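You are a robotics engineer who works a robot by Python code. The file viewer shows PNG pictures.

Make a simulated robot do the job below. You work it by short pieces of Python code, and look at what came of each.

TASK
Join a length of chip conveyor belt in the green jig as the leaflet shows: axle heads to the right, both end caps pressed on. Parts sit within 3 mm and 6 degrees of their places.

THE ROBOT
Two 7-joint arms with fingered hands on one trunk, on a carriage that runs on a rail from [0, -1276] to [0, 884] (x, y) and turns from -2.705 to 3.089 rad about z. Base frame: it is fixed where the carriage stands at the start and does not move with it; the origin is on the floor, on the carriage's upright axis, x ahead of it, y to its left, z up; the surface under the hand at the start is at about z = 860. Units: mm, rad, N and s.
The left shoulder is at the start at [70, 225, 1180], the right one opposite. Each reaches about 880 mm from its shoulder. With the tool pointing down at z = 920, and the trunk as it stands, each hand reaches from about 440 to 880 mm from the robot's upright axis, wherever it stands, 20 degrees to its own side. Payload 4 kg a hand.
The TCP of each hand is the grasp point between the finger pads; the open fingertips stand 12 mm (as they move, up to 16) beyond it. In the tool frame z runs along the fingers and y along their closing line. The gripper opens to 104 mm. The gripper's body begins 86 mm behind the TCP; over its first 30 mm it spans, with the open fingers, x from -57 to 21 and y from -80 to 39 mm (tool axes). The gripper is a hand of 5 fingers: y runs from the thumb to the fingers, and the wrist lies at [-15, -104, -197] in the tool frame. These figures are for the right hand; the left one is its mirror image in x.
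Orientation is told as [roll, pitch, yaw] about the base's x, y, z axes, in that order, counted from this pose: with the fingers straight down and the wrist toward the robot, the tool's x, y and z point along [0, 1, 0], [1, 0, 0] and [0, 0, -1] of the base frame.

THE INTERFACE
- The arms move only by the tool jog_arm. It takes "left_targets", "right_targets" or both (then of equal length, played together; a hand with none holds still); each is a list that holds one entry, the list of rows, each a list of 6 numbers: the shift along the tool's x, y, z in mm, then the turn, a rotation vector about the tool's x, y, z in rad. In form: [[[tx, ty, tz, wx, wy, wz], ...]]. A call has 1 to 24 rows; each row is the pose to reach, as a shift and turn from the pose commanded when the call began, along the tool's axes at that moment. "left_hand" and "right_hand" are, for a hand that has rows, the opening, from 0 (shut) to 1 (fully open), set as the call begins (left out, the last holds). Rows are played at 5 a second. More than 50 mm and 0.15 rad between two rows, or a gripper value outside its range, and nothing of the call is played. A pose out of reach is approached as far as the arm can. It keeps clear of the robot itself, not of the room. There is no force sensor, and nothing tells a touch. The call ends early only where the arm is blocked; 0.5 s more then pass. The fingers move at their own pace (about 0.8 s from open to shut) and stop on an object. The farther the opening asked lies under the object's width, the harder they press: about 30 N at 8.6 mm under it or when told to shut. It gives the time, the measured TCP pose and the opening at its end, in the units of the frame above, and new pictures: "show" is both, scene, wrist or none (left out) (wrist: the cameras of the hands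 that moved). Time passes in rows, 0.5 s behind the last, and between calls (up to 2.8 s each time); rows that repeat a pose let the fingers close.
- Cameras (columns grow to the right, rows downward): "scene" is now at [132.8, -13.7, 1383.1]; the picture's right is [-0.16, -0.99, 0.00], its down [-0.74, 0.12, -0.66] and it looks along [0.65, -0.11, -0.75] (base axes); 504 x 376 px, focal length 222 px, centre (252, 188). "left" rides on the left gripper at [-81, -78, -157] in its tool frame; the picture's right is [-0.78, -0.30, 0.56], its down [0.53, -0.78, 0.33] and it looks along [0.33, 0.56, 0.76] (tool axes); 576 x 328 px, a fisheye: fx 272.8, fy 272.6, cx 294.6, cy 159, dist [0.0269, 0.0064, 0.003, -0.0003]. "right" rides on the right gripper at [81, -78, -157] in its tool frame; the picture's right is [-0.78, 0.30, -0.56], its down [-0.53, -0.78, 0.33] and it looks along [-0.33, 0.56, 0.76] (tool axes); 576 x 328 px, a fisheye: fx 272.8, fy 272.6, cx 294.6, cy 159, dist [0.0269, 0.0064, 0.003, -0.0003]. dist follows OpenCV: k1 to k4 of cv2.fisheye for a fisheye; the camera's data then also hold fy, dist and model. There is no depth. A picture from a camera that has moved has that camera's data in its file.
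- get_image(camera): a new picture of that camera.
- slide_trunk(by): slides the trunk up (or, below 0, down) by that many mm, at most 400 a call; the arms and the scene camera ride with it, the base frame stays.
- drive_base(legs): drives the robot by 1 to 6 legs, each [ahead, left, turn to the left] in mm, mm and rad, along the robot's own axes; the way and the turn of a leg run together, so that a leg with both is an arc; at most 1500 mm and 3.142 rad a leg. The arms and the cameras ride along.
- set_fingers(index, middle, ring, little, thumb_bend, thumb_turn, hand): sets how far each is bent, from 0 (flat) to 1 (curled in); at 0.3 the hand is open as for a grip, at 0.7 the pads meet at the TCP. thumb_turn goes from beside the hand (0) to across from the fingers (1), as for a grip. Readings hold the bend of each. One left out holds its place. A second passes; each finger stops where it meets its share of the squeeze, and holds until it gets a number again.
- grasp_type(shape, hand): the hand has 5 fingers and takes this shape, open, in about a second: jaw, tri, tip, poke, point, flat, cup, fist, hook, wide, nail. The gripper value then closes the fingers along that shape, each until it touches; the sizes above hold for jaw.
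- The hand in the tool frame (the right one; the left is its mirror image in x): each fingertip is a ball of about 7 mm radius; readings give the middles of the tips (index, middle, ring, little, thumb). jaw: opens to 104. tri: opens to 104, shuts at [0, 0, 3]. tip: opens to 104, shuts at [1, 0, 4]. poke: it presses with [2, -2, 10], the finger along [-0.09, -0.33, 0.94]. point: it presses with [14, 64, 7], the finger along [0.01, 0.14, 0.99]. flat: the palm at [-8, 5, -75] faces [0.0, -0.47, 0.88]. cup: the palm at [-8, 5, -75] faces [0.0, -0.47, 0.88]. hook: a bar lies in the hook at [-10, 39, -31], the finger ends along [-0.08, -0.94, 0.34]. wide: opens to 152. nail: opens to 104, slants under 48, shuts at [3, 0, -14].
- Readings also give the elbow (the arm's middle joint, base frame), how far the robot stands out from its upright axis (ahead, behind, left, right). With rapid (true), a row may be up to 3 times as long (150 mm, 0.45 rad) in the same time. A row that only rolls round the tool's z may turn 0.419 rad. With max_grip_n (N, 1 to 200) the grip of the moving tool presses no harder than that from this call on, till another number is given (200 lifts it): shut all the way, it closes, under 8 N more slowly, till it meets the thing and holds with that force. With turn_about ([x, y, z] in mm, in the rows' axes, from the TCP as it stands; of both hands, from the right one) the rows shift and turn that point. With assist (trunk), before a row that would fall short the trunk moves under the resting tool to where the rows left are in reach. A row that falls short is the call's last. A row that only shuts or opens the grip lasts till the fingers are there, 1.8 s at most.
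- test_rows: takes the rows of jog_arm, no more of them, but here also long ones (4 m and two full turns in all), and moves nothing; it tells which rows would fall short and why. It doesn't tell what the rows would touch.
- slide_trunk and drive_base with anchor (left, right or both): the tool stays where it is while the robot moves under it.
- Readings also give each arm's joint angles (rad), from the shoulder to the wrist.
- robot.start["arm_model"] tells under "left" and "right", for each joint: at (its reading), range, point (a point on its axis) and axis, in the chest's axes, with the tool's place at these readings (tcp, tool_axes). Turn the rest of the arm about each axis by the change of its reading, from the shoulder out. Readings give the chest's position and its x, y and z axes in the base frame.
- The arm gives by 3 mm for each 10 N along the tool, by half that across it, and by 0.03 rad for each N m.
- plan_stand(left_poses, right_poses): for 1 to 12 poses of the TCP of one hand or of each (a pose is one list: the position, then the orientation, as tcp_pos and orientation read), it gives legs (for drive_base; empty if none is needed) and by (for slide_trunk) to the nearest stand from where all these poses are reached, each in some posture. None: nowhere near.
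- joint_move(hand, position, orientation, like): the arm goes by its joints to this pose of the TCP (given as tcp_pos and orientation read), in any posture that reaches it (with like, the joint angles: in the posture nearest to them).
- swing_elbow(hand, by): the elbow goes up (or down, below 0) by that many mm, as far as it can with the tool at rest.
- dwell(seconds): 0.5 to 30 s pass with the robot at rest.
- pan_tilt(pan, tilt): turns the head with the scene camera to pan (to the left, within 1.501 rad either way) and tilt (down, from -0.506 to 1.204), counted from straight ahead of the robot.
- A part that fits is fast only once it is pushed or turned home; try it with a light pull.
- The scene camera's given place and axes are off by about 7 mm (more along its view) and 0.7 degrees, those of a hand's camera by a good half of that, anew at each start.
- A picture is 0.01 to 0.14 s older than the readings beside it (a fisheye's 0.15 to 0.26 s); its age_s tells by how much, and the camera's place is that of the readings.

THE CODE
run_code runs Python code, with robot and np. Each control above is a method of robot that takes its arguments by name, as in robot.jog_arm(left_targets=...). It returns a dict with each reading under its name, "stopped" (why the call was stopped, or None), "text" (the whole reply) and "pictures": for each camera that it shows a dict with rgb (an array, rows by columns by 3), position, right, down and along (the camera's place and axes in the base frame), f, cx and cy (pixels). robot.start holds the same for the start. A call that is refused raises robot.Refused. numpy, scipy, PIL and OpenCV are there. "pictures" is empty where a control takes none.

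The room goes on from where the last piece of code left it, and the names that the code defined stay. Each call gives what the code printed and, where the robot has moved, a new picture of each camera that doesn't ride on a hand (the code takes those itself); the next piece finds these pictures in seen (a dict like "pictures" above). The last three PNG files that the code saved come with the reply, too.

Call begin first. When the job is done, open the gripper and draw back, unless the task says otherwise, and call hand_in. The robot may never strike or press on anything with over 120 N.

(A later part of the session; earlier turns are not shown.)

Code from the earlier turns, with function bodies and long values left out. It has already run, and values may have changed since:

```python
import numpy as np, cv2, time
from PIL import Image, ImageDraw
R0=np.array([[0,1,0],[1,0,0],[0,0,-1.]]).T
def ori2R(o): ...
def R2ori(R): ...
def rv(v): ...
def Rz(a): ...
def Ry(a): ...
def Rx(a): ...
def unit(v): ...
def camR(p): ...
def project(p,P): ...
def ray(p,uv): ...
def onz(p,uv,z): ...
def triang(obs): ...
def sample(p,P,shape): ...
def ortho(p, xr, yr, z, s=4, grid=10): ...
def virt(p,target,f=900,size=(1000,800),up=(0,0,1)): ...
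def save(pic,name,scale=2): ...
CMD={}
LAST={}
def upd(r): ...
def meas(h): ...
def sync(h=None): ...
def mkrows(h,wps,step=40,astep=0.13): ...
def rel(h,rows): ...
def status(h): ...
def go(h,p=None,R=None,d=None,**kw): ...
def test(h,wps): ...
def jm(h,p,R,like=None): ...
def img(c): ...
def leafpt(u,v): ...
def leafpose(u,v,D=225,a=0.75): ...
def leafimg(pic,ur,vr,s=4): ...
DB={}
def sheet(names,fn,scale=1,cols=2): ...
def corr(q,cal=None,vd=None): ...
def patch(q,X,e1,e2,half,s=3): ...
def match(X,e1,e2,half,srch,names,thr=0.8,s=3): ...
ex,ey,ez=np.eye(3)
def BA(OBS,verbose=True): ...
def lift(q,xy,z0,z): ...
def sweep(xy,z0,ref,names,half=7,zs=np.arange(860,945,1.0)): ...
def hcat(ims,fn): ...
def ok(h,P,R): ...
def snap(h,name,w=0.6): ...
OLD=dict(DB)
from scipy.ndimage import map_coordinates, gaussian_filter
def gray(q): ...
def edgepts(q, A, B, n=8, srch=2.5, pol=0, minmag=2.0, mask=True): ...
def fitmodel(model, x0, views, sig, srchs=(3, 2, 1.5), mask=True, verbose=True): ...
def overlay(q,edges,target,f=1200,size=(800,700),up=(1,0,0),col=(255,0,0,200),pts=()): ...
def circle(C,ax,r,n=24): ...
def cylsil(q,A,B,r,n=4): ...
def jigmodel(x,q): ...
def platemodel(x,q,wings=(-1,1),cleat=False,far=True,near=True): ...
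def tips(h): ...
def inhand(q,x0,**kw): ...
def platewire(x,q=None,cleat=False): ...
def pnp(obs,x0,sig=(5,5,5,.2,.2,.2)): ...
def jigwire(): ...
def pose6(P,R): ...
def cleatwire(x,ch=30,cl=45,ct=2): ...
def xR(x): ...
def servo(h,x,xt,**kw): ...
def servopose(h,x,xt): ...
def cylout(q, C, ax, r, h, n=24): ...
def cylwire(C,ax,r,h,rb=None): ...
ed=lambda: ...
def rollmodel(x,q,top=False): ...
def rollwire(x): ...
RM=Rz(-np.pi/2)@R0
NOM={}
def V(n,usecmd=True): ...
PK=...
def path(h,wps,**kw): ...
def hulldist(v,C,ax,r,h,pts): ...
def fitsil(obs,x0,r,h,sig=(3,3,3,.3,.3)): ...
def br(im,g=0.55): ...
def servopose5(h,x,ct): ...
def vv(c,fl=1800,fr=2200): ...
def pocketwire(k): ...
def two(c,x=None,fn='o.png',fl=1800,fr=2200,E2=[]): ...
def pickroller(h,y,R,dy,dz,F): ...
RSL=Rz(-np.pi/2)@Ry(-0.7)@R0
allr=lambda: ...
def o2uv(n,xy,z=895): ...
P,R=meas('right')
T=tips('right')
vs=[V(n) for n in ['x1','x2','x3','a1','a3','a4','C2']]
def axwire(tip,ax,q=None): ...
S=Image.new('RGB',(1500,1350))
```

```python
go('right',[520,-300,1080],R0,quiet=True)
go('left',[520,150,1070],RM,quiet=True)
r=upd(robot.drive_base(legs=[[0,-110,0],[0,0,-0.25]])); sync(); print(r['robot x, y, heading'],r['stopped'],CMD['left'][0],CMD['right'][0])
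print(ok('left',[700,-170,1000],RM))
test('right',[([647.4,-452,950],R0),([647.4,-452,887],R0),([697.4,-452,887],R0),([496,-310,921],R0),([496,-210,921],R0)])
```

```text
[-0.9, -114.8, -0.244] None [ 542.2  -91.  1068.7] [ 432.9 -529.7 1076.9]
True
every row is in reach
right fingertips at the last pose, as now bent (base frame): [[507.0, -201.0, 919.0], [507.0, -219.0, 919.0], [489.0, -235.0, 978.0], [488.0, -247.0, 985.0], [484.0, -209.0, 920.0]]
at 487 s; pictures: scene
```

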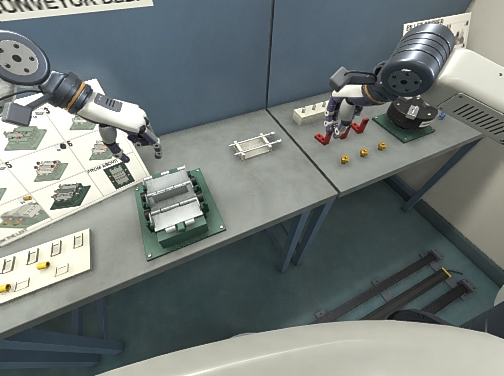

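```python
go('left',[700,-170,1000],RM,grip=0.05,quiet=True)
go('right',[496,-330,990],R0,grip=0.22,quiet=True)
go('right',[496,-315,922],R0,quiet=True)
snap('left','hl'); snap('right','hr',0); status('left'); status('right')
c=np.array([496,-195,919.])
def two(c,E=lambda q:[],fn='o.png',fl=2600,fr=1600,size=(750,750),g=0.6):
    hcat([br(overlay(V('hl'),E(V('hl')),c,fl,size),g),br(overlay(V('hr'),E(V('hr')),c,fr,size),g)],fn)
RR=14.7
def hingewire(k):
    C=PK[k]; return cylwire(C+[0,0.6,0],ey,RR,6.3,4.7)+[e for y in(-176,-152,-128) for e in circle(np.array([C[0],y,919]),ey,7,16)]
two(c,lambda q:hingewire('NR')); two(c,fn='o2.png')
```

```text
left t=491.9 tcp [ 697.7 -170.2 1001.1] err [-2.3 -0.2  1.1] rerr [0.004, -0.002, -0.001] gap 5.3 stop None
right t=491.9 tcp [ 496.1 -314.5  924. ] err [0.1 0.5 2. ] rerr [0.002, -0.001, -0.002] gap 20.8 stop None
at 492 s; pictures: scene, o.png, o2.png
```

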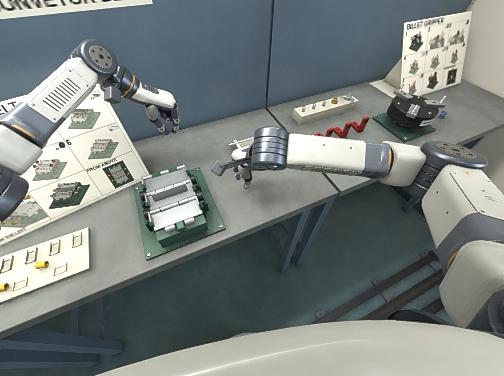

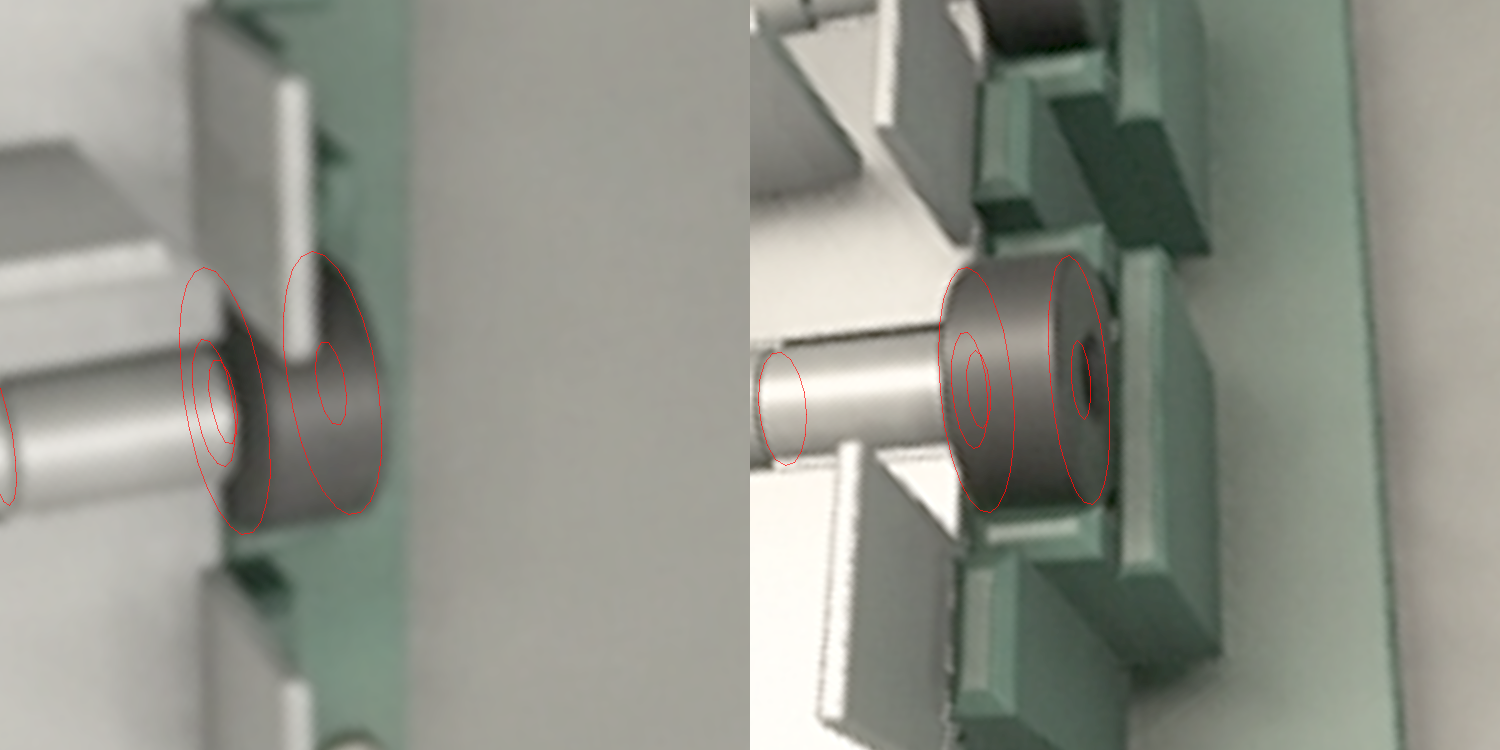

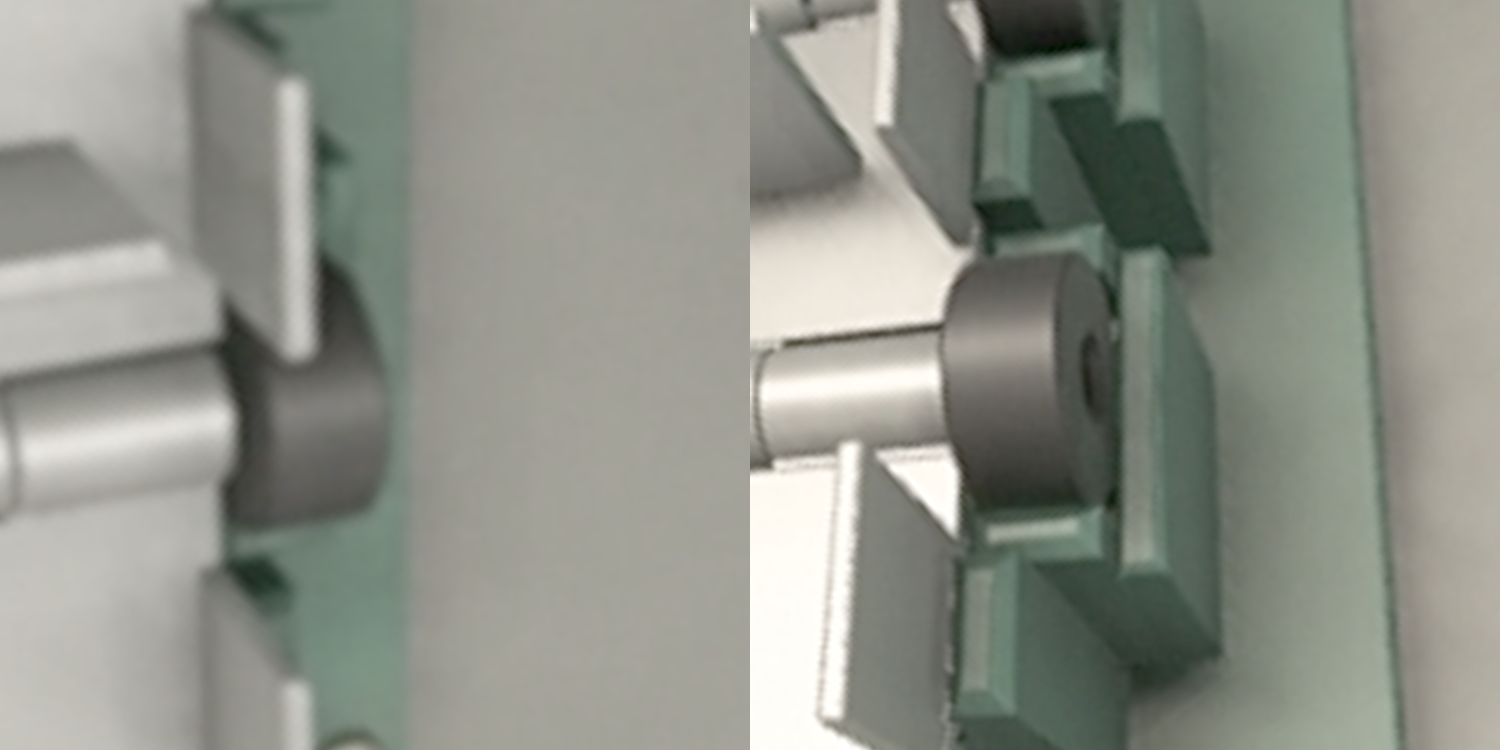

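```python
go('right',[520,-340,990],R0,quiet=True)
AX=np.array([647.4,-452,884.3])
G=AX+[0,0,2.4]
go('right',G+[0,0,50],R0,quiet=True)
go('right',G,R0,step=9,quiet=True)
snap('right','g'); status('right'); print(tips('right')[[0,1,4]]-AX)
q=V('g'); pn,Rn=NOM['right']
br(overlay(q,axwire([647.4,-346,884.3],ey,q)+axwire([697.4,-346,884.3],ey,q),[655,-420,885],950,(1300,700)),0.8).save('o.png')
```

```text
right t=496.8 tcp [ 646.1 -451.4  888.9] err [-1.3  0.6  2.2] rerr [0.002, -0.001, -0.001] gap 20.8 stop None
[[ 17.41   9.49   1.04]
 [ 16.6   -8.61   0.4 ]
 [-19.8    1.52   1.38]]
at 497 s; pictures: scene, o.png
```

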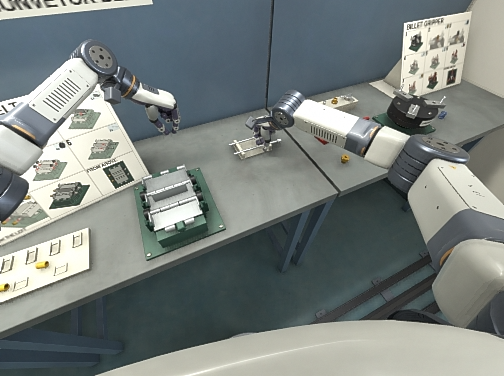

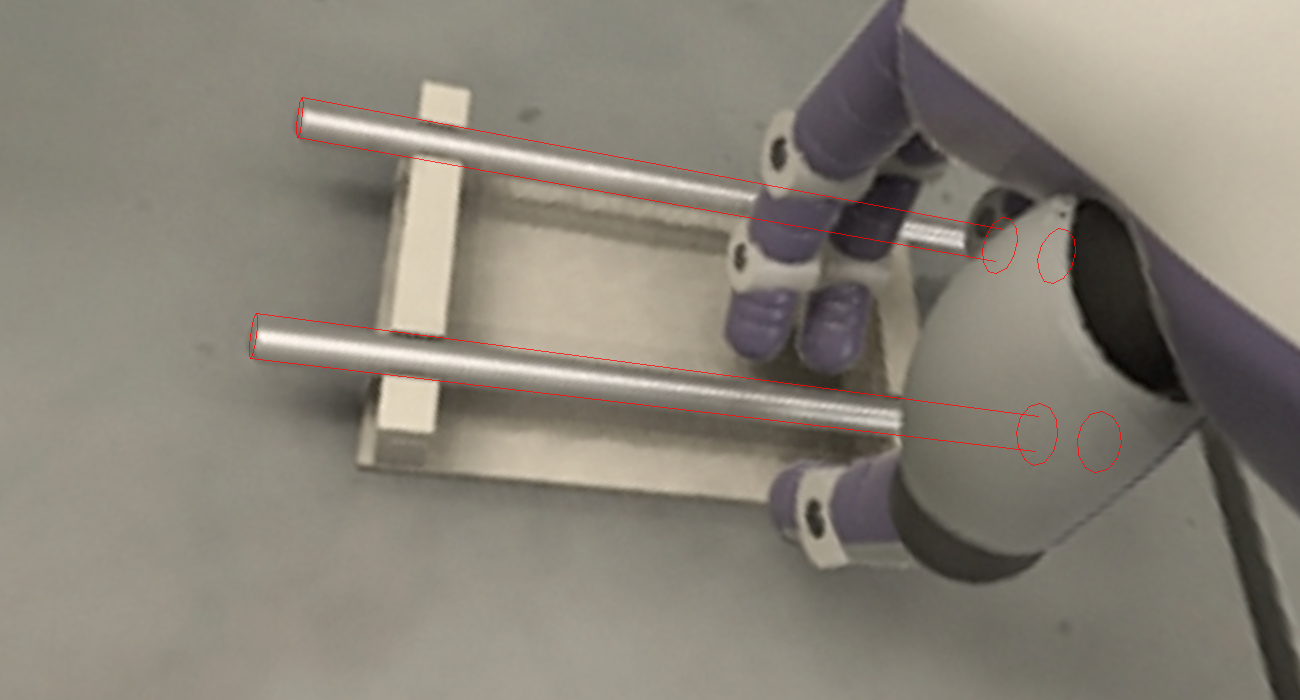

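```python
def tcpest(n):
    q=DB[n]; pn,Rn=NOM[q['h']]; R=camR(q)@Rn.T
    return q['position']-R@pn, q['tcp'][0], q['cmd'][0]
print(tcpest('g'))
go('right',d=[1.0,-0.5,-2.3],quiet=True)
pc,Rc=CMD['right']; path('right',[(pc,Rc)]*6,grip=0.0,max_grip_n=6); print(tips('right')[[0,1,4]]-AX)
go('right',d=[0,0,12],step=4,quiet=True)
snap('right','g2',0.5); status('right'); print(tips('right')[[0,1,4]]-AX-[0,0,12]); print(tcpest('g2'))
q=V('g2')
br(overlay(q,axwire([647.4,-346,896.3],ey,q),[655,-420,895],950,(1300,700)),0.8).save('o.png')
```

```text
(array([ 645.5 , -452.98,  887.5 ]), array([ 646.1, -451.4,  888.9]), array([ 647.4, -452. ,  886.7]))
right t=499.6 tcp [ 647.4 -452.4  885.9] err [-1.   0.1  1.5] rerr [0.002, -0.001, -0.001] gap 3.1 stop None
[[  8.21   8.4   -1.77]
 [  7.49  -9.2   -2.11]
 [-10.4   -0.38  -1.11]]
right t=501.6 tcp [ 646.  -452.4  896.7] err [-2.4  0.1  0.3] rerr [0.002, -0.001, -0.002] gap 2.8 stop None
[[  7.82   8.99  -2.57]
 [  6.29  -9.2   -4.91]
 [-11.8   -0.37  -2.31]]
(array([ 647.31, -452.16,  897.85]), array([ 646. , -452.4,  896.7]), array([ 648.4, -452.5,  896.4]))
at 502 s; pictures: scene, o.png
```

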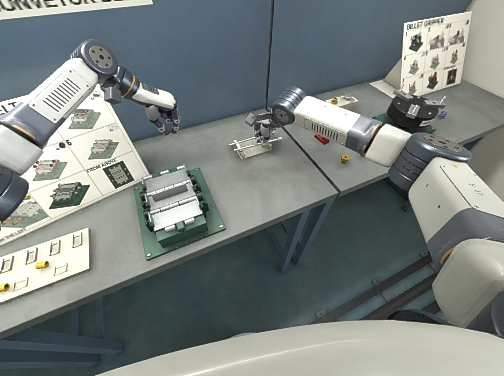

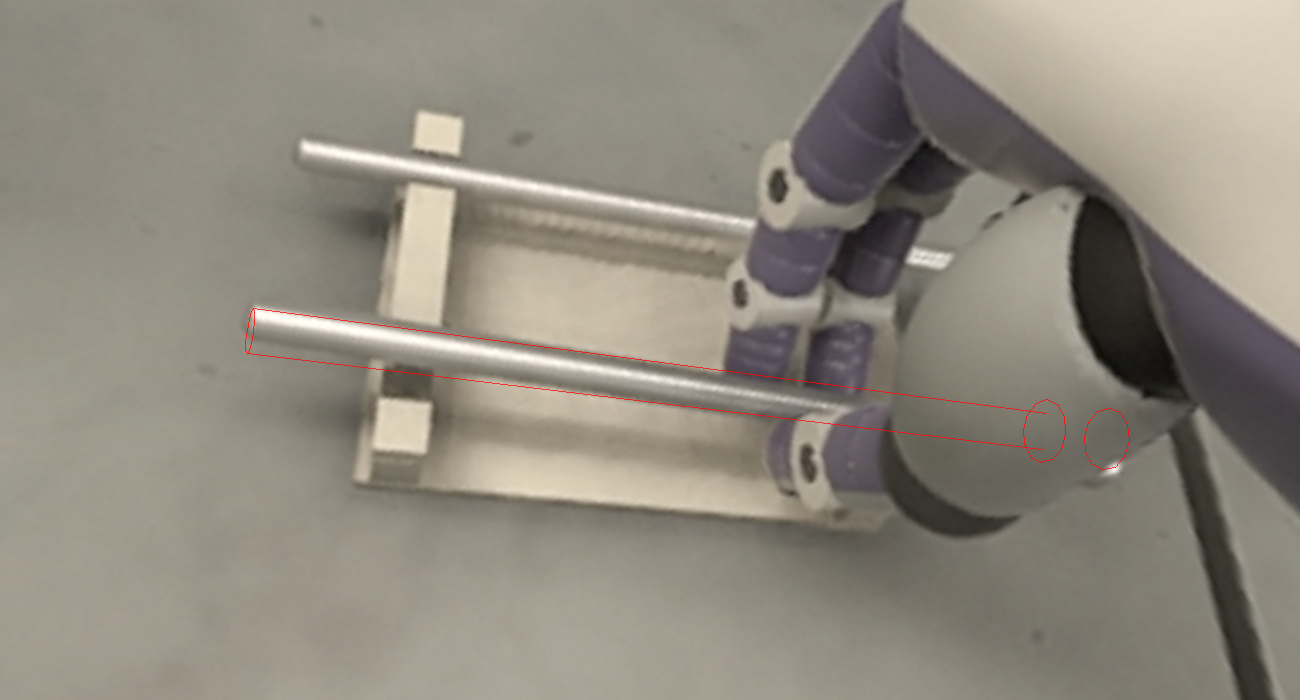

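```python
pc,Rc=CMD['right']
path('right',[(pc+[0,0,25],R0),([520,-335,921],R0),([496.3,-309,919.5],R0)],step=22,quiet=True)
snap('right','hr',0.6); snap('left','hl',0); status('right'); print(tips('right')[[0,1,4]])
tp=np.array([495.7,-203,919.6]); c=np.array([496,-235,919.])
two(c,lambda q:axwire(tp,ey,q)+hingewire('NR'),fl=2000,fr=1150,size=(850,450))
two(c,fn='o2.png',fl=2000,fr=1150,size=(850,450))
save(DB['hl'],'left.png',2)
```

```text
right t=505.0 tcp [ 494.3 -308.5  922.1] err [-2.   0.5  2.6] rerr [-0.0, -0.001, -0.002] gap 2.8 stop None
[[ 503.52 -299.12  919.11]
 [ 501.99 -317.32  916.81]
 [ 483.9  -308.48  919.39]]
at 505 s; pictures: scene, o.png, o2.png, left.png
```

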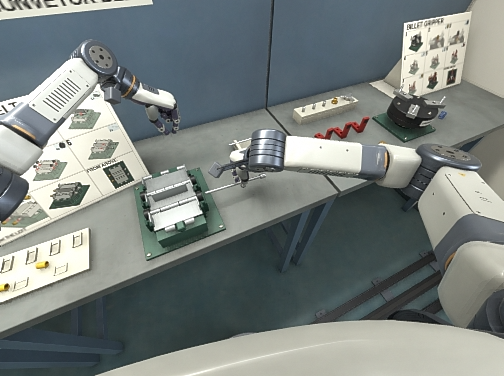

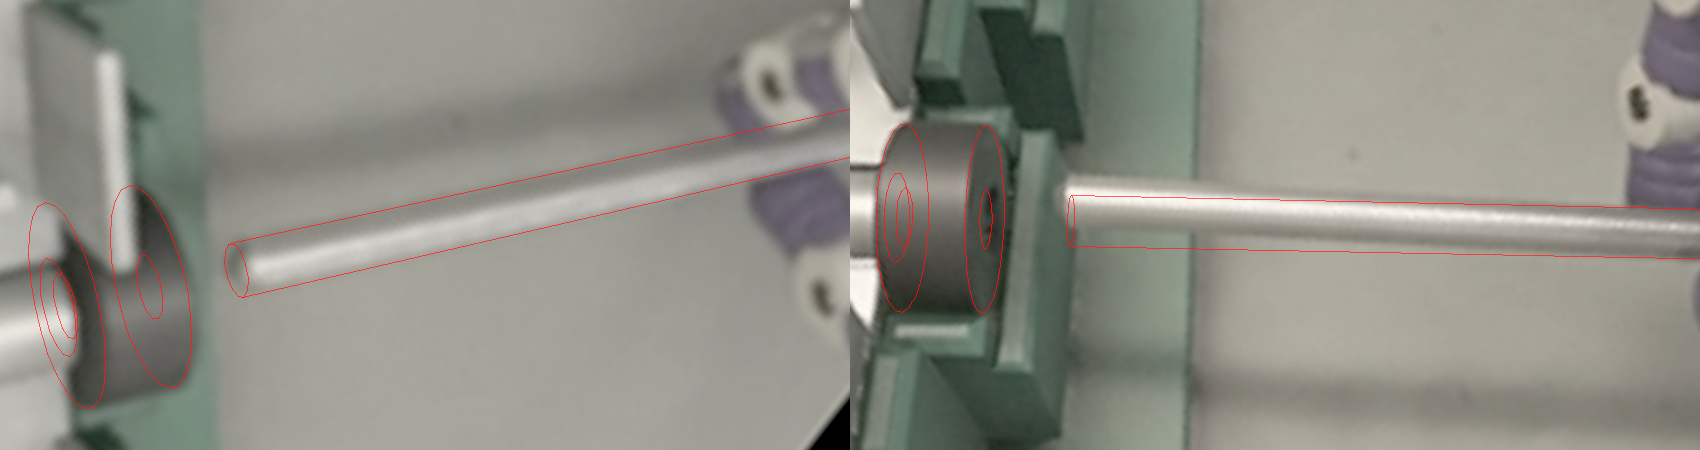

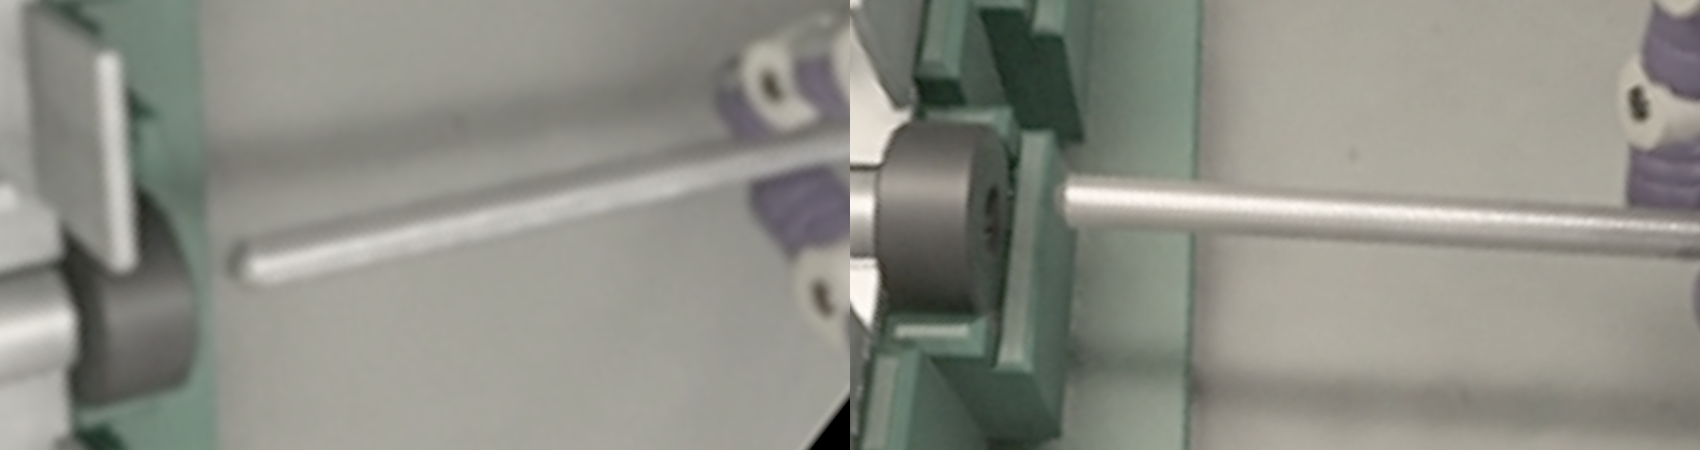

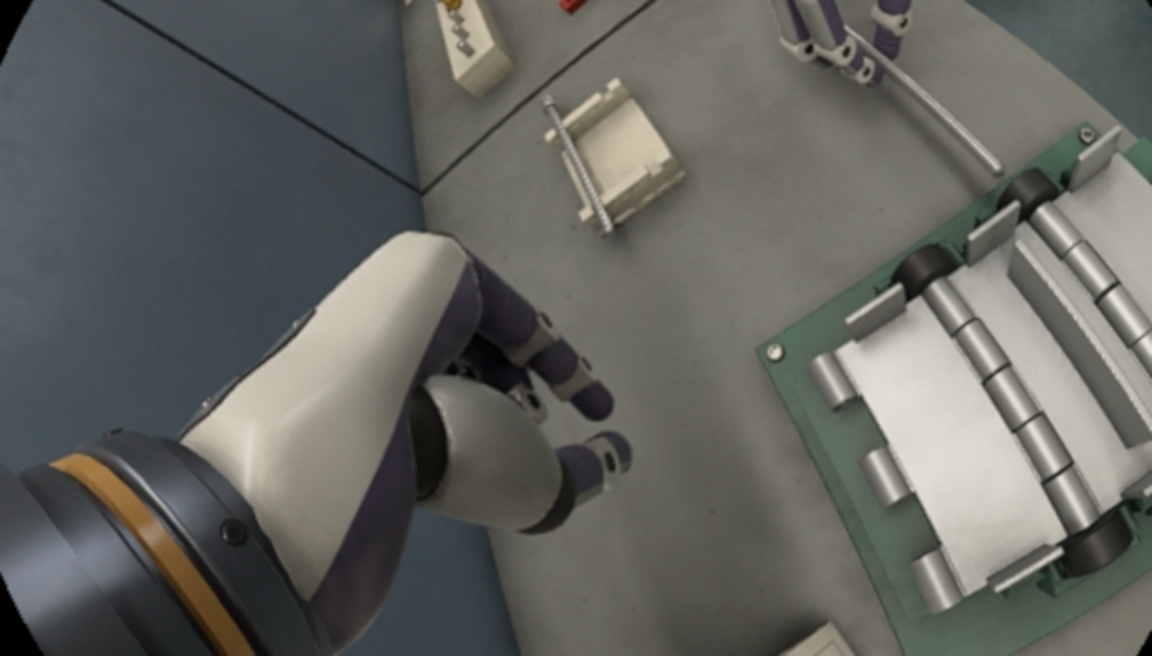

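```python
def axfit(x0,yt,y1,names=('hl','hr'),srchs=(3,2,1.5)):
    # x: (x,z) at y=yt and at y=y1
    f=lambda x,q:cylsil(q,np.array([x[0],yt,x[1]]),np.array([x[2],y1,x[3]]),3.95,14)
    return fitmodel(f,x0,[V(n) for n in names],[3,3,3,3],srchs=srchs,mask=False)
def line2(c,pl_,pr_,fl,fr,size):
    vs=[virt(V('hl'),c,fl,size,(1,0,0)),virt(V('hr'),c,fr,size,(1,0,0))]; N=[];D=[]
    for v,pp in zip(vs,(pl_,pr_)):
        n=unit(np.cross(ray(v,pp[0]),ray(v,pp[1]))); N.append(n); D.append(n@v['position'])
    def at(y): return np.linalg.solve(np.array(N+[ey]),np.array(D+[y]))
    return at
at=line2(c,[(250,261),(700,168)],[(220,200),(750,229)],2000,1150,(850,450)); print(at(-203),at(-290))
a,b=at(-206),at(-280)
xa=axfit([a[0],a[2],b[0],b[2]],-206,-280,srchs=(1.5,1.2))
def axline(x,yt,y1): 
    A=np.array([x[0],yt,x[1]]); B=np.array([x[2],y1,x[3]]); return A,unit(A-B)
A,d=axline(xa,-206,-280)
two(c,lambda q:axwire(A+d*3,d,q),fl=2000,fr=1150,size=(850,450)); print(A,d)
```

```text
[ 498.04 -203.    922.19] [ 495.77 -290.    920.28]
fit [497.873, 921.339, 496.281, 919.797] 
 sd [0.136, 0.288, 0.12, 0.25] n 43 med px 0.15
[ 497.87 -206.    921.34] [0.02 1.   0.02]
at 505 s; pictures: o.png
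```

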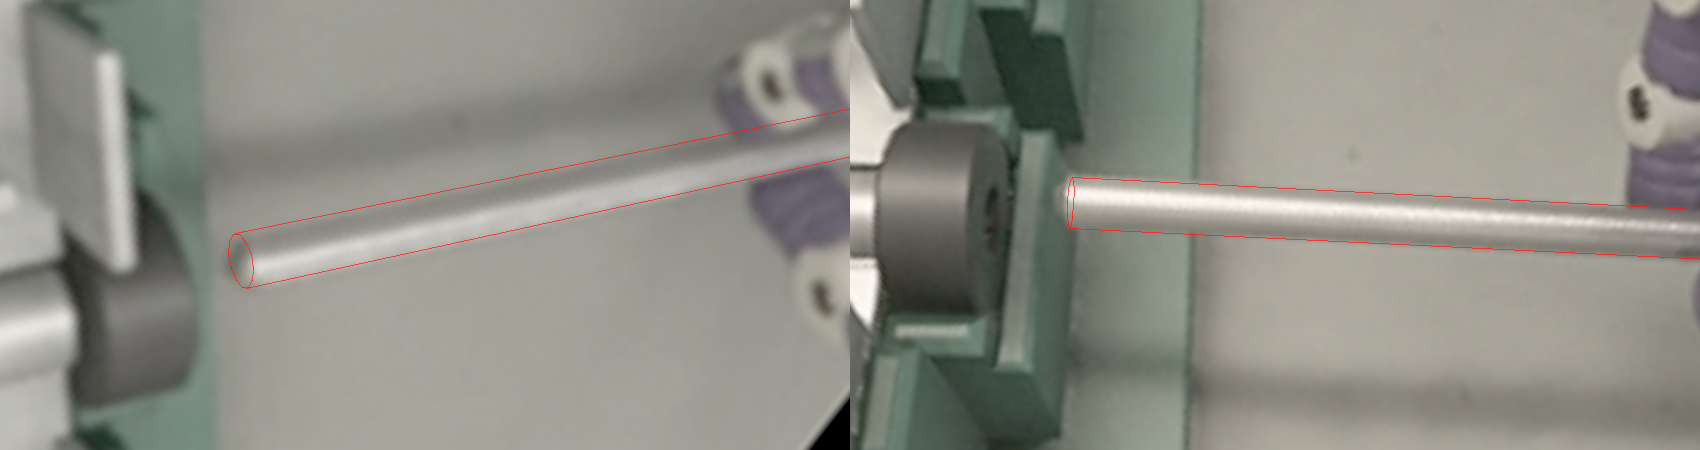

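```python
def alignax(A,d,tgt):
    w=np.cross(d,ey); D=rv(w); pc,Rc=CMD['right']
    return np.array(tgt)+D@(pc-A),D@Rc
BN=np.array([495.7,0,919.5])
P,R=alignax(A,d,BN+[0,-199,0])
go('right',P,R,step=4,quiet=True)
snap('right','hr',0.6); snap('left','hl',0); status('right')
xa=axfit([BN[0],BN[2],BN[0],BN[2]],-203,-275,srchs=(2,1.5,1.2)); A,d=axline(xa,-203,-275); print(A,d*1000)
two(c,lambda q:axwire(BN+[0,-196,0],ey,q)+hingewire('NR'),fl=2000,fr=1150,size=(850,450))
```

```text
right t=506.5 tcp [ 496.4 -301.8  921.1] err [0.06 0.23 1.29] rerr [0.004, -0.002, -0.003] gap 2.5 stop None
fit [496.06, 919.041, 494.93, 922.524] 
 sd [0.158, 0.32, 0.153, 0.318] n 26 med px 0.04
[ 496.06 -203.    919.04] [ 15.68 998.71 -48.32]
at 507 s; pictures: scene, o.png
```

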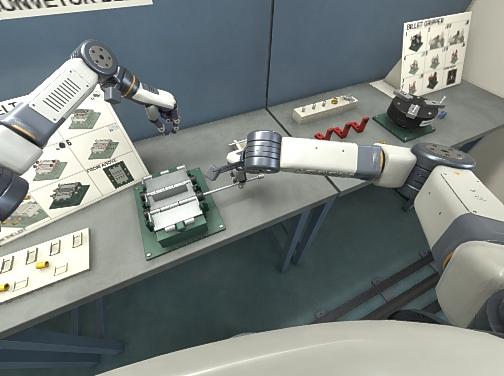

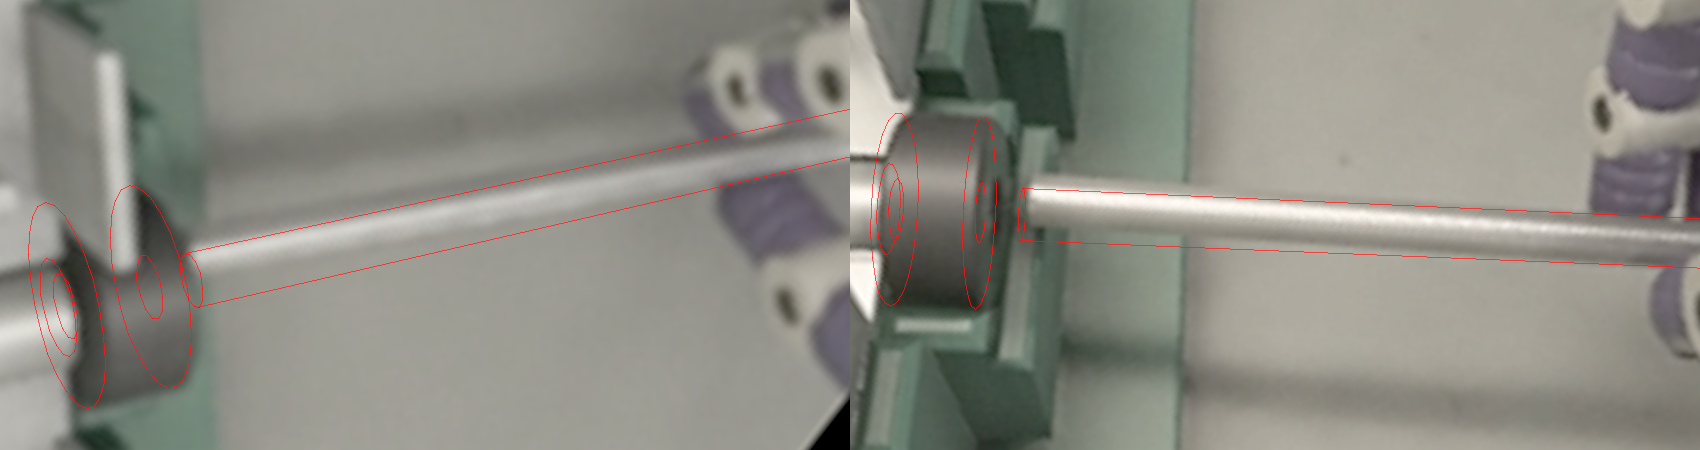

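```python
at=line2(c,[(200,254),(700,158)],[(180,203),(750,237)],2000,1150,(850,450)); print(at(-196),at(-290))
a,b=at(-203),at(-275)
xa=axfit([a[0],a[2],b[0],b[2]],-203,-275,srchs=(1.5,1.2)); A,d=axline(xa,-203,-275); print(A,d*1000)
two(c,lambda q:axwire(A+d*7,d,q),fl=2000,fr=1150,size=(850,450))
two(c,fn='o2.png',fl=2000,fr=1150,size=(850,450)); print(LAST['right_fingertips'])
```

```text
[ 498.71 -196.    917.6 ] [ 496.62 -290.    918.34]
fit [499.36, 916.433, 496.893, 918.075] 
 sd [0.162, 0.348, 0.134, 0.284] n 41 med px 0.25
[ 499.36 -203.    916.43] [ 34.23 999.15 -22.78]
[[8.3, 8.6, 4.1], [-8.8, 7.7, 5.3], [-24.5, -4.8, -65.5], [-37.1, -5.4, -71.4], [0.0, -10.4, 2.7]]
at 507 s; pictures: o.png, o2.png
```

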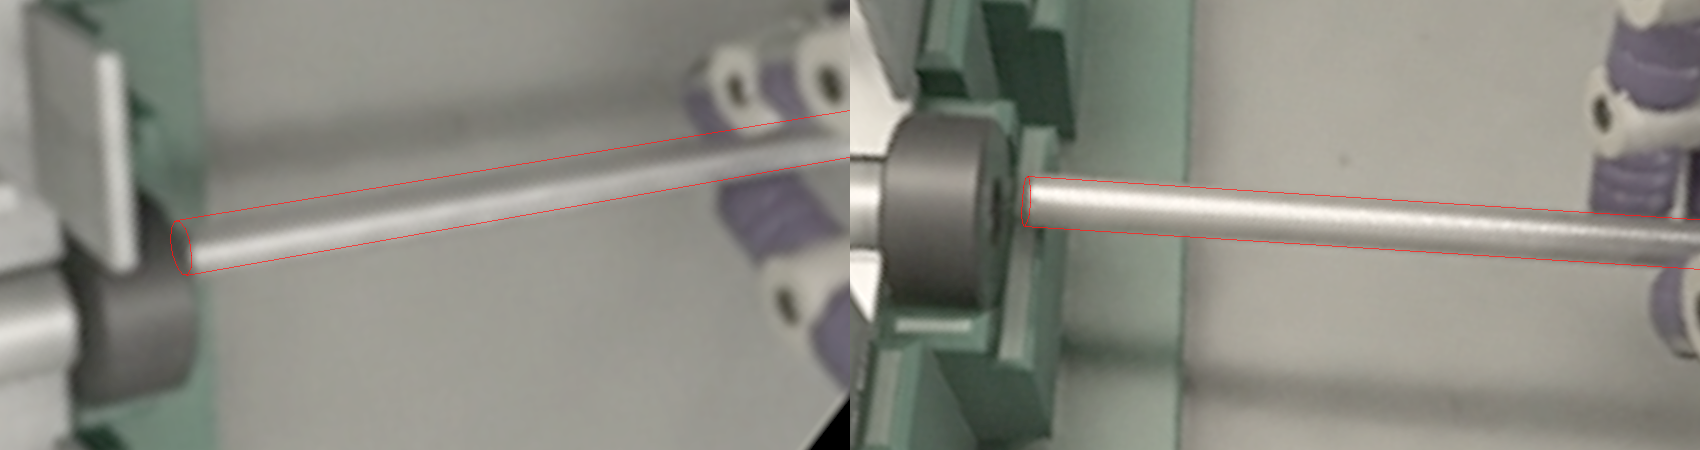

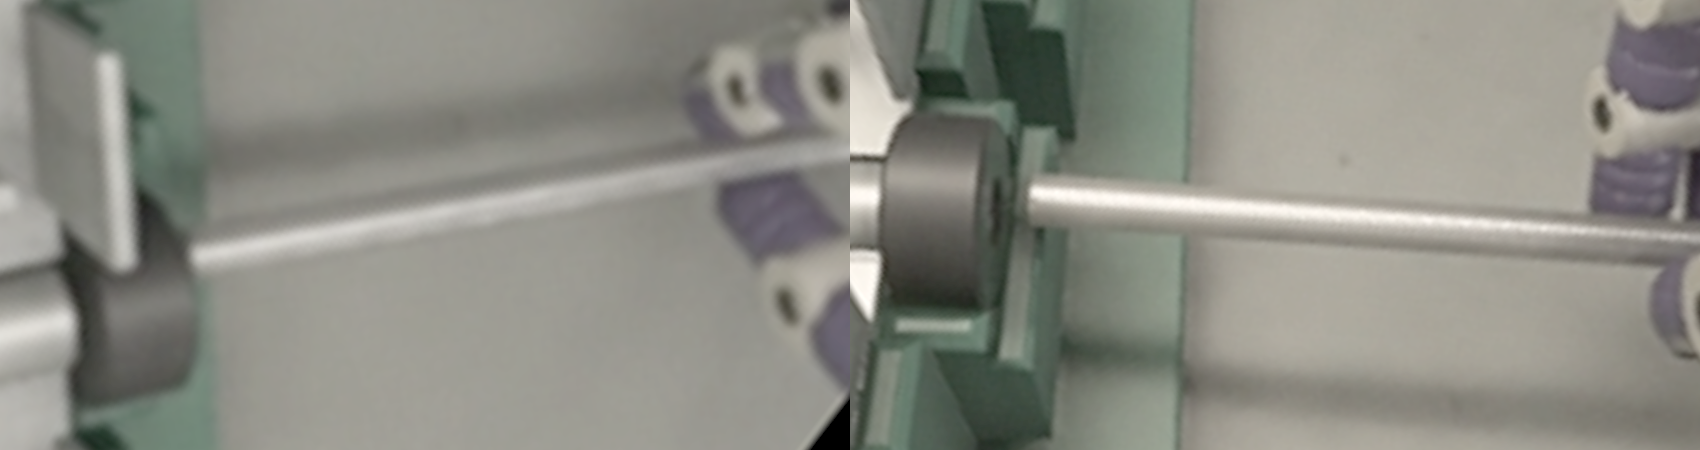

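```python
def axmeas(yt,y1,guess,names=('hl','hr')):
    # robust: per view, slide a bright-band template across the expected line at two stations
    N=[];Dd=[]
    for n in names:
        q=V(n); G=gray(q); pts=[]
        for y0,y2 in((yt-2,yt-14),(y1+12,y1)):
            A=np.array([guess[0],y0,guess[1]]); v=q['position']-A; v[1]=0; v=unit(v); w=np.cross(ey,v)
            s=np.arange(-14,14.01,0.2); prof=0
            for y in np.linspace(y0,y2,9):
                uv=project(q,np.array([guess[0],y,guess[1]])+np.outer(s,w)); prof=prof+map_coordinates(G,[uv[:,1],uv[:,0]],order=1)
            prof=gaussian_filter(prof/9,3); i=int(np.argmax(prof))
            pts.append(np.array([guess[0],(y0+y2)/2,guess[1]])+s[i]*w)
        yield n,q,pts
def hiline(yt,y1,guess):
    N=[];Dd=[]
    for n,q,pts in axmeas(yt,y1,guess):
        nn=unit(np.cross(pts[0]-q['position'],pts[1]-q['position'])); N.append(nn); Dd.append(nn@q['position'])
    at=lambda y:np.linalg.solve(np.array(N+[ey]),np.array(Dd+[y]))
    return at(yt),at(y1)
a,b=hiline(-203,-275,(496,919)); HOFF=(A-a,np.array([xa[2],-275,xa[3]])-b); print('highlight offset',HOFF)
def axnow(yt=-203,y1=-275,guess=(496,919)):
    a,b=hiline(yt,y1,guess); a=a+HOFF[0]; b=b+HOFF[1]
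    return a,unit(a-b)
P,R=alignax(A,d,BN+[0,-204,0])
go('right',P,R,step=8,quiet=True)
for i in range(2):
    snap('right','hr',0.5); snap('left','hl',0); A,d=axnow(); print(LAST['clock'],A,d*1000,LAST['right_fingertips'][:2],LAST['right_fingertips'][4])
two(c,lambda q:axwire(A+d*6,d,q)+hingewire('NR'),fl=2000,fr=1150,size=(850,450))
```

```text
highlight offset (array([ 0.2 ,  0.  , -3.41]), array([ 0.39,  0.  , -3.13]))
507.7 [ 495.74 -203.    920.07] [  -0.66 1000.      0.02] [[8.3, 8.6, 4.1], [-8.8, 7.7, 5.3]] [0.0, -10.4, 2.7]
508.2 [ 495.86 -203.    919.83] [  1.29 999.99  -3.8 ] [[8.3, 8.6, 4.1], [-8.8, 7.7, 5.3]] [0.0, -10.4, 2.7]
at 508 s; pictures: scene, o.png
```

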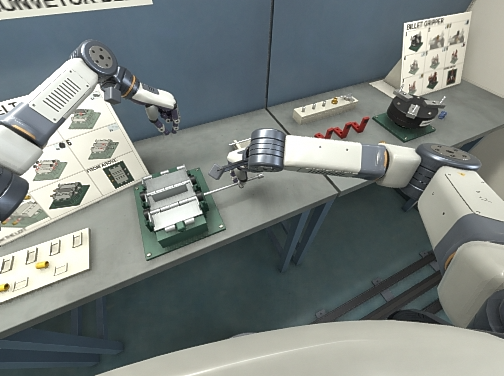

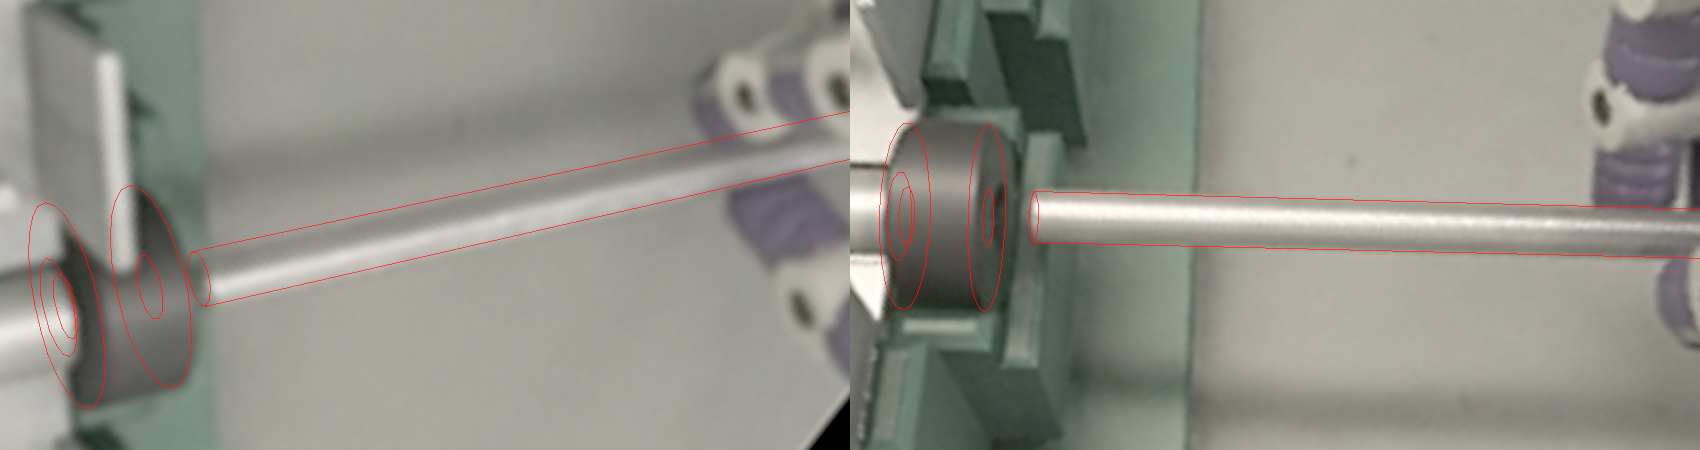

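```python
import inspect
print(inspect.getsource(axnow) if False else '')
status('right')
print(CMD['right'][0], meas('right')[0])
try:
    A,d=axnow()
    print(A,d)
except Exception as e:
    import traceback; traceback.print_exc()
```

```text
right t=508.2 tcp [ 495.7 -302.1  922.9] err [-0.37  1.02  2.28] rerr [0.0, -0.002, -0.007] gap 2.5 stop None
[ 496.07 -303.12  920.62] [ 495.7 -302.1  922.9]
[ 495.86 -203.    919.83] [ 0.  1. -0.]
at 508 s; pictures: none, as the robot has not moved
```

```python
snap('left','hl'); snap('right','hr')
A,d=axnow(); print(A,np.round(d,4))
two((496,-195,919.5),E=lambda q:[],fn='a.png')
```

```text
[ 495.86 -203.    919.83] [ 0.  1. -0.]
at 509 s; pictures: scene, a.png
```

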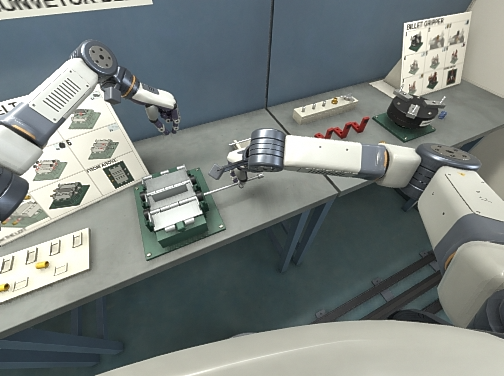

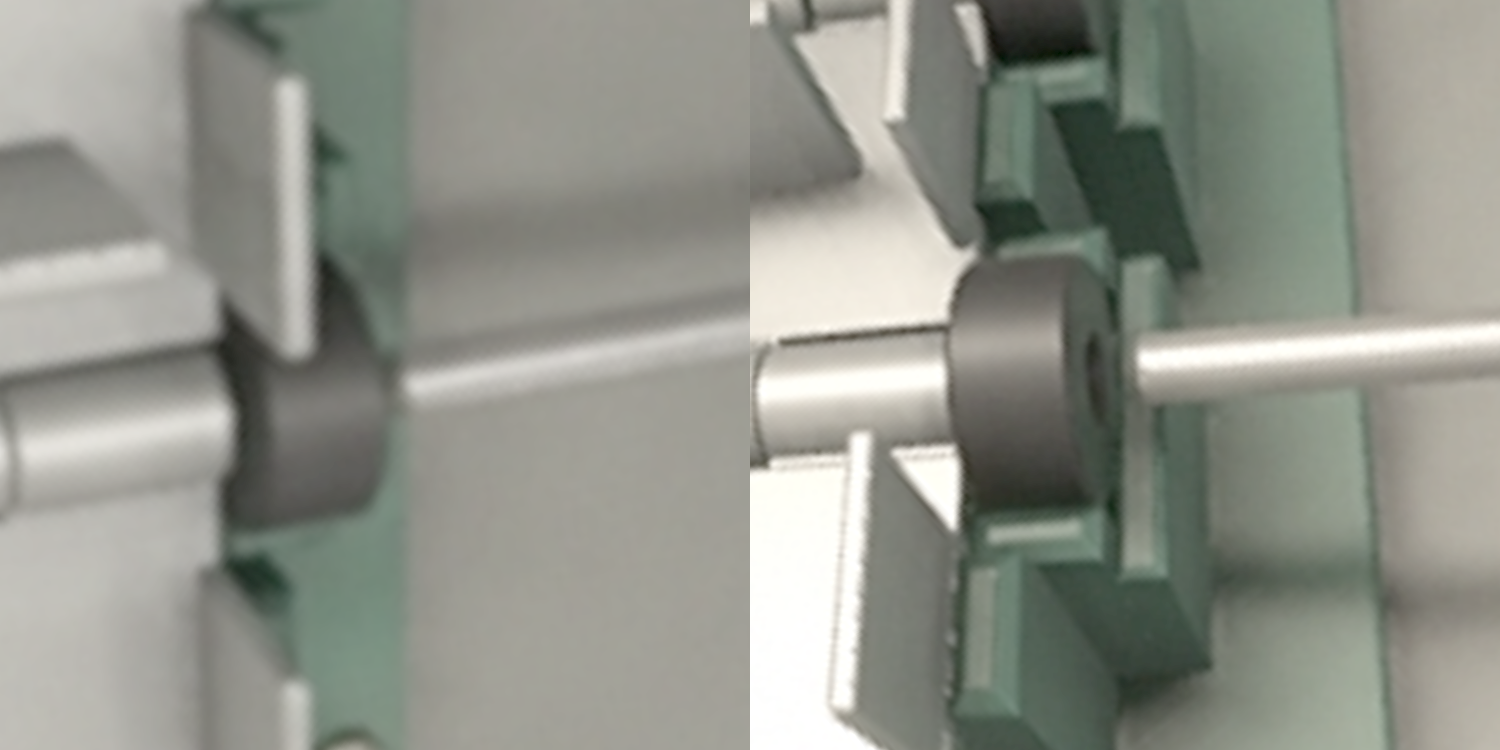

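```python
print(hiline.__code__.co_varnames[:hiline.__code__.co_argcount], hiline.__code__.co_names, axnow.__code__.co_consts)
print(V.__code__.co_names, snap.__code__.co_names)
go('right',d=(0,12,0),step=3)
snap('left','hl'); snap('right','hr')
A,d=axnow(); print(A,np.round(d*1000,1))
two((496,-195,919.5),E=lambda q:[],fn='a.png')
```

```text
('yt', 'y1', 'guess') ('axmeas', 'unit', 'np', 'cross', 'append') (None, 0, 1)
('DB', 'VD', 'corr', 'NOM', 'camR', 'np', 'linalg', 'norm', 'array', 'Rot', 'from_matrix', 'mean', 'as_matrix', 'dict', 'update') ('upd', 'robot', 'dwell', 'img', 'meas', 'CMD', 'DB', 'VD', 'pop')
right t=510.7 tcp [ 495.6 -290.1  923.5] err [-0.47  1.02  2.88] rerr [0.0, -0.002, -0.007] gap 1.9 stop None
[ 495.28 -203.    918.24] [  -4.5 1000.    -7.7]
at 512 s; pictures: scene, a.png
```

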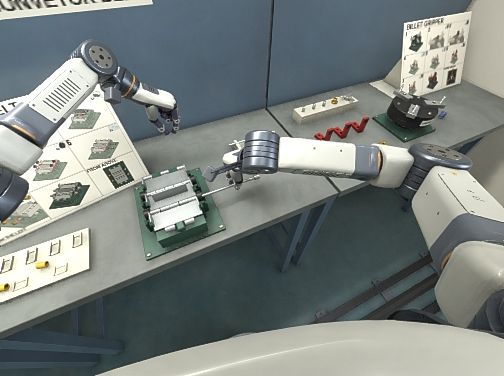

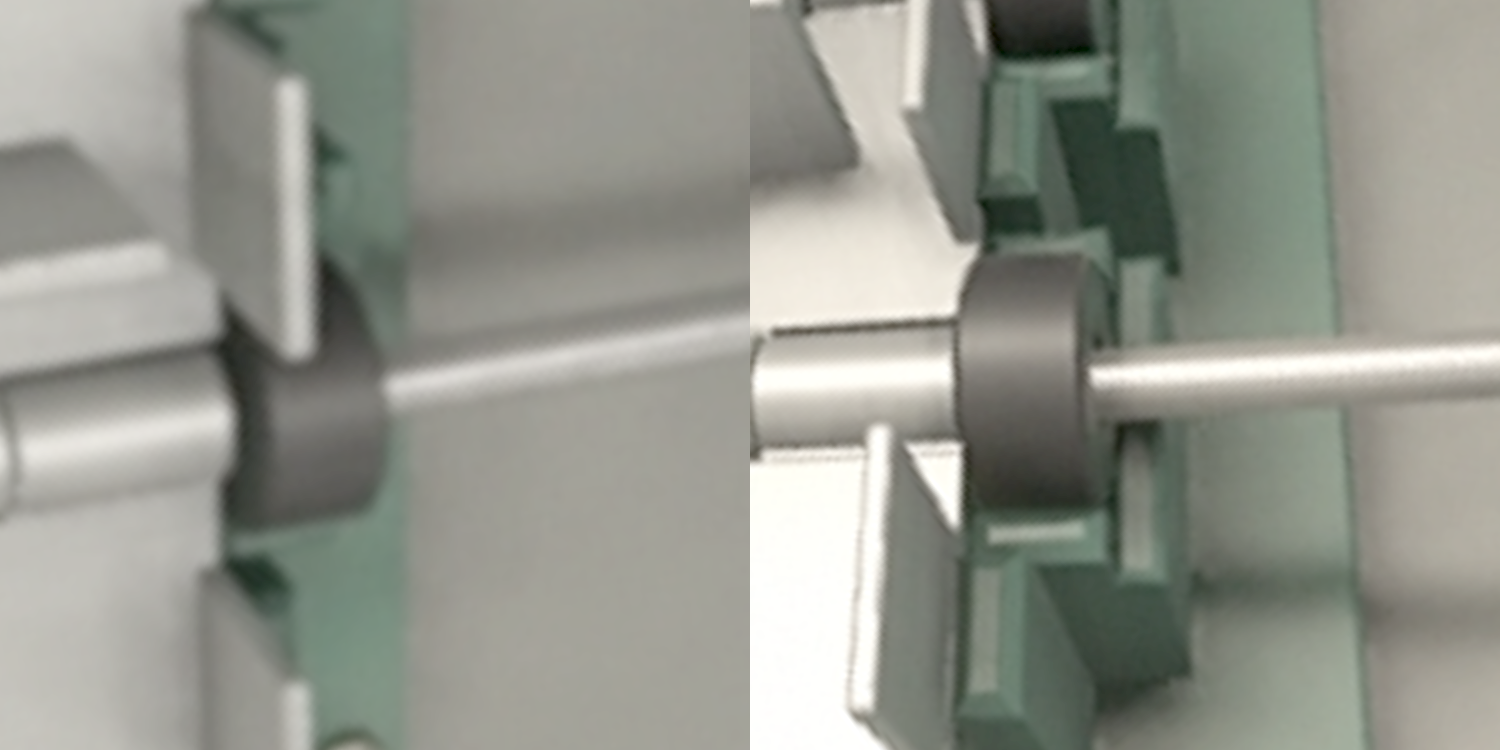

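```python
prevr=DB['hr']['rgb'].copy() if isinstance(DB['hr'],dict) else None
for i in range(3):
    go('right',d=(0,5,0),step=2.5)
snap('left','hl'); snap('right','hr')
A,d=axnow(yt=-200,y1=-250); print(A,np.round(d*1000,1))
two((496,-195,919.5),E=lambda q:[],fn='a.png')
q=V('hr'); ims=[Image.fromarray(q['rgb']).resize((1152,656),Image.LANCZOS)]
if prevr is not None: ims=[Image.fromarray(prevr).resize((1152,656),Image.LANCZOS)]+ims
W=Image.new('RGB',(1152,656*len(ims)))
for i,im in enumerate(ims): W.paste(im,(0,656*i))
W.save('b.png')
```

```text
right t=512.6 tcp [ 495.3 -285.3  921.9] err [-0.77  0.82  1.28] rerr [0.0, -0.002, -0.007] gap 1.9 stop None
right t=513.4 tcp [ 494.7 -280.   923.2] err [-1.37  1.12  2.58] rerr [0.0, -0.002, -0.007] gap 1.9 stop None
right t=514.2 tcp [ 496.1 -275.4  922.6] err [0.03 0.72 1.98] rerr [0.0, -0.002, -0.007] gap 1.9 stop None
[ 495.34 -200.    918.  ] [-13.  999.8 -11.8]
at 515 s; pictures: scene, a.png, b.png
```

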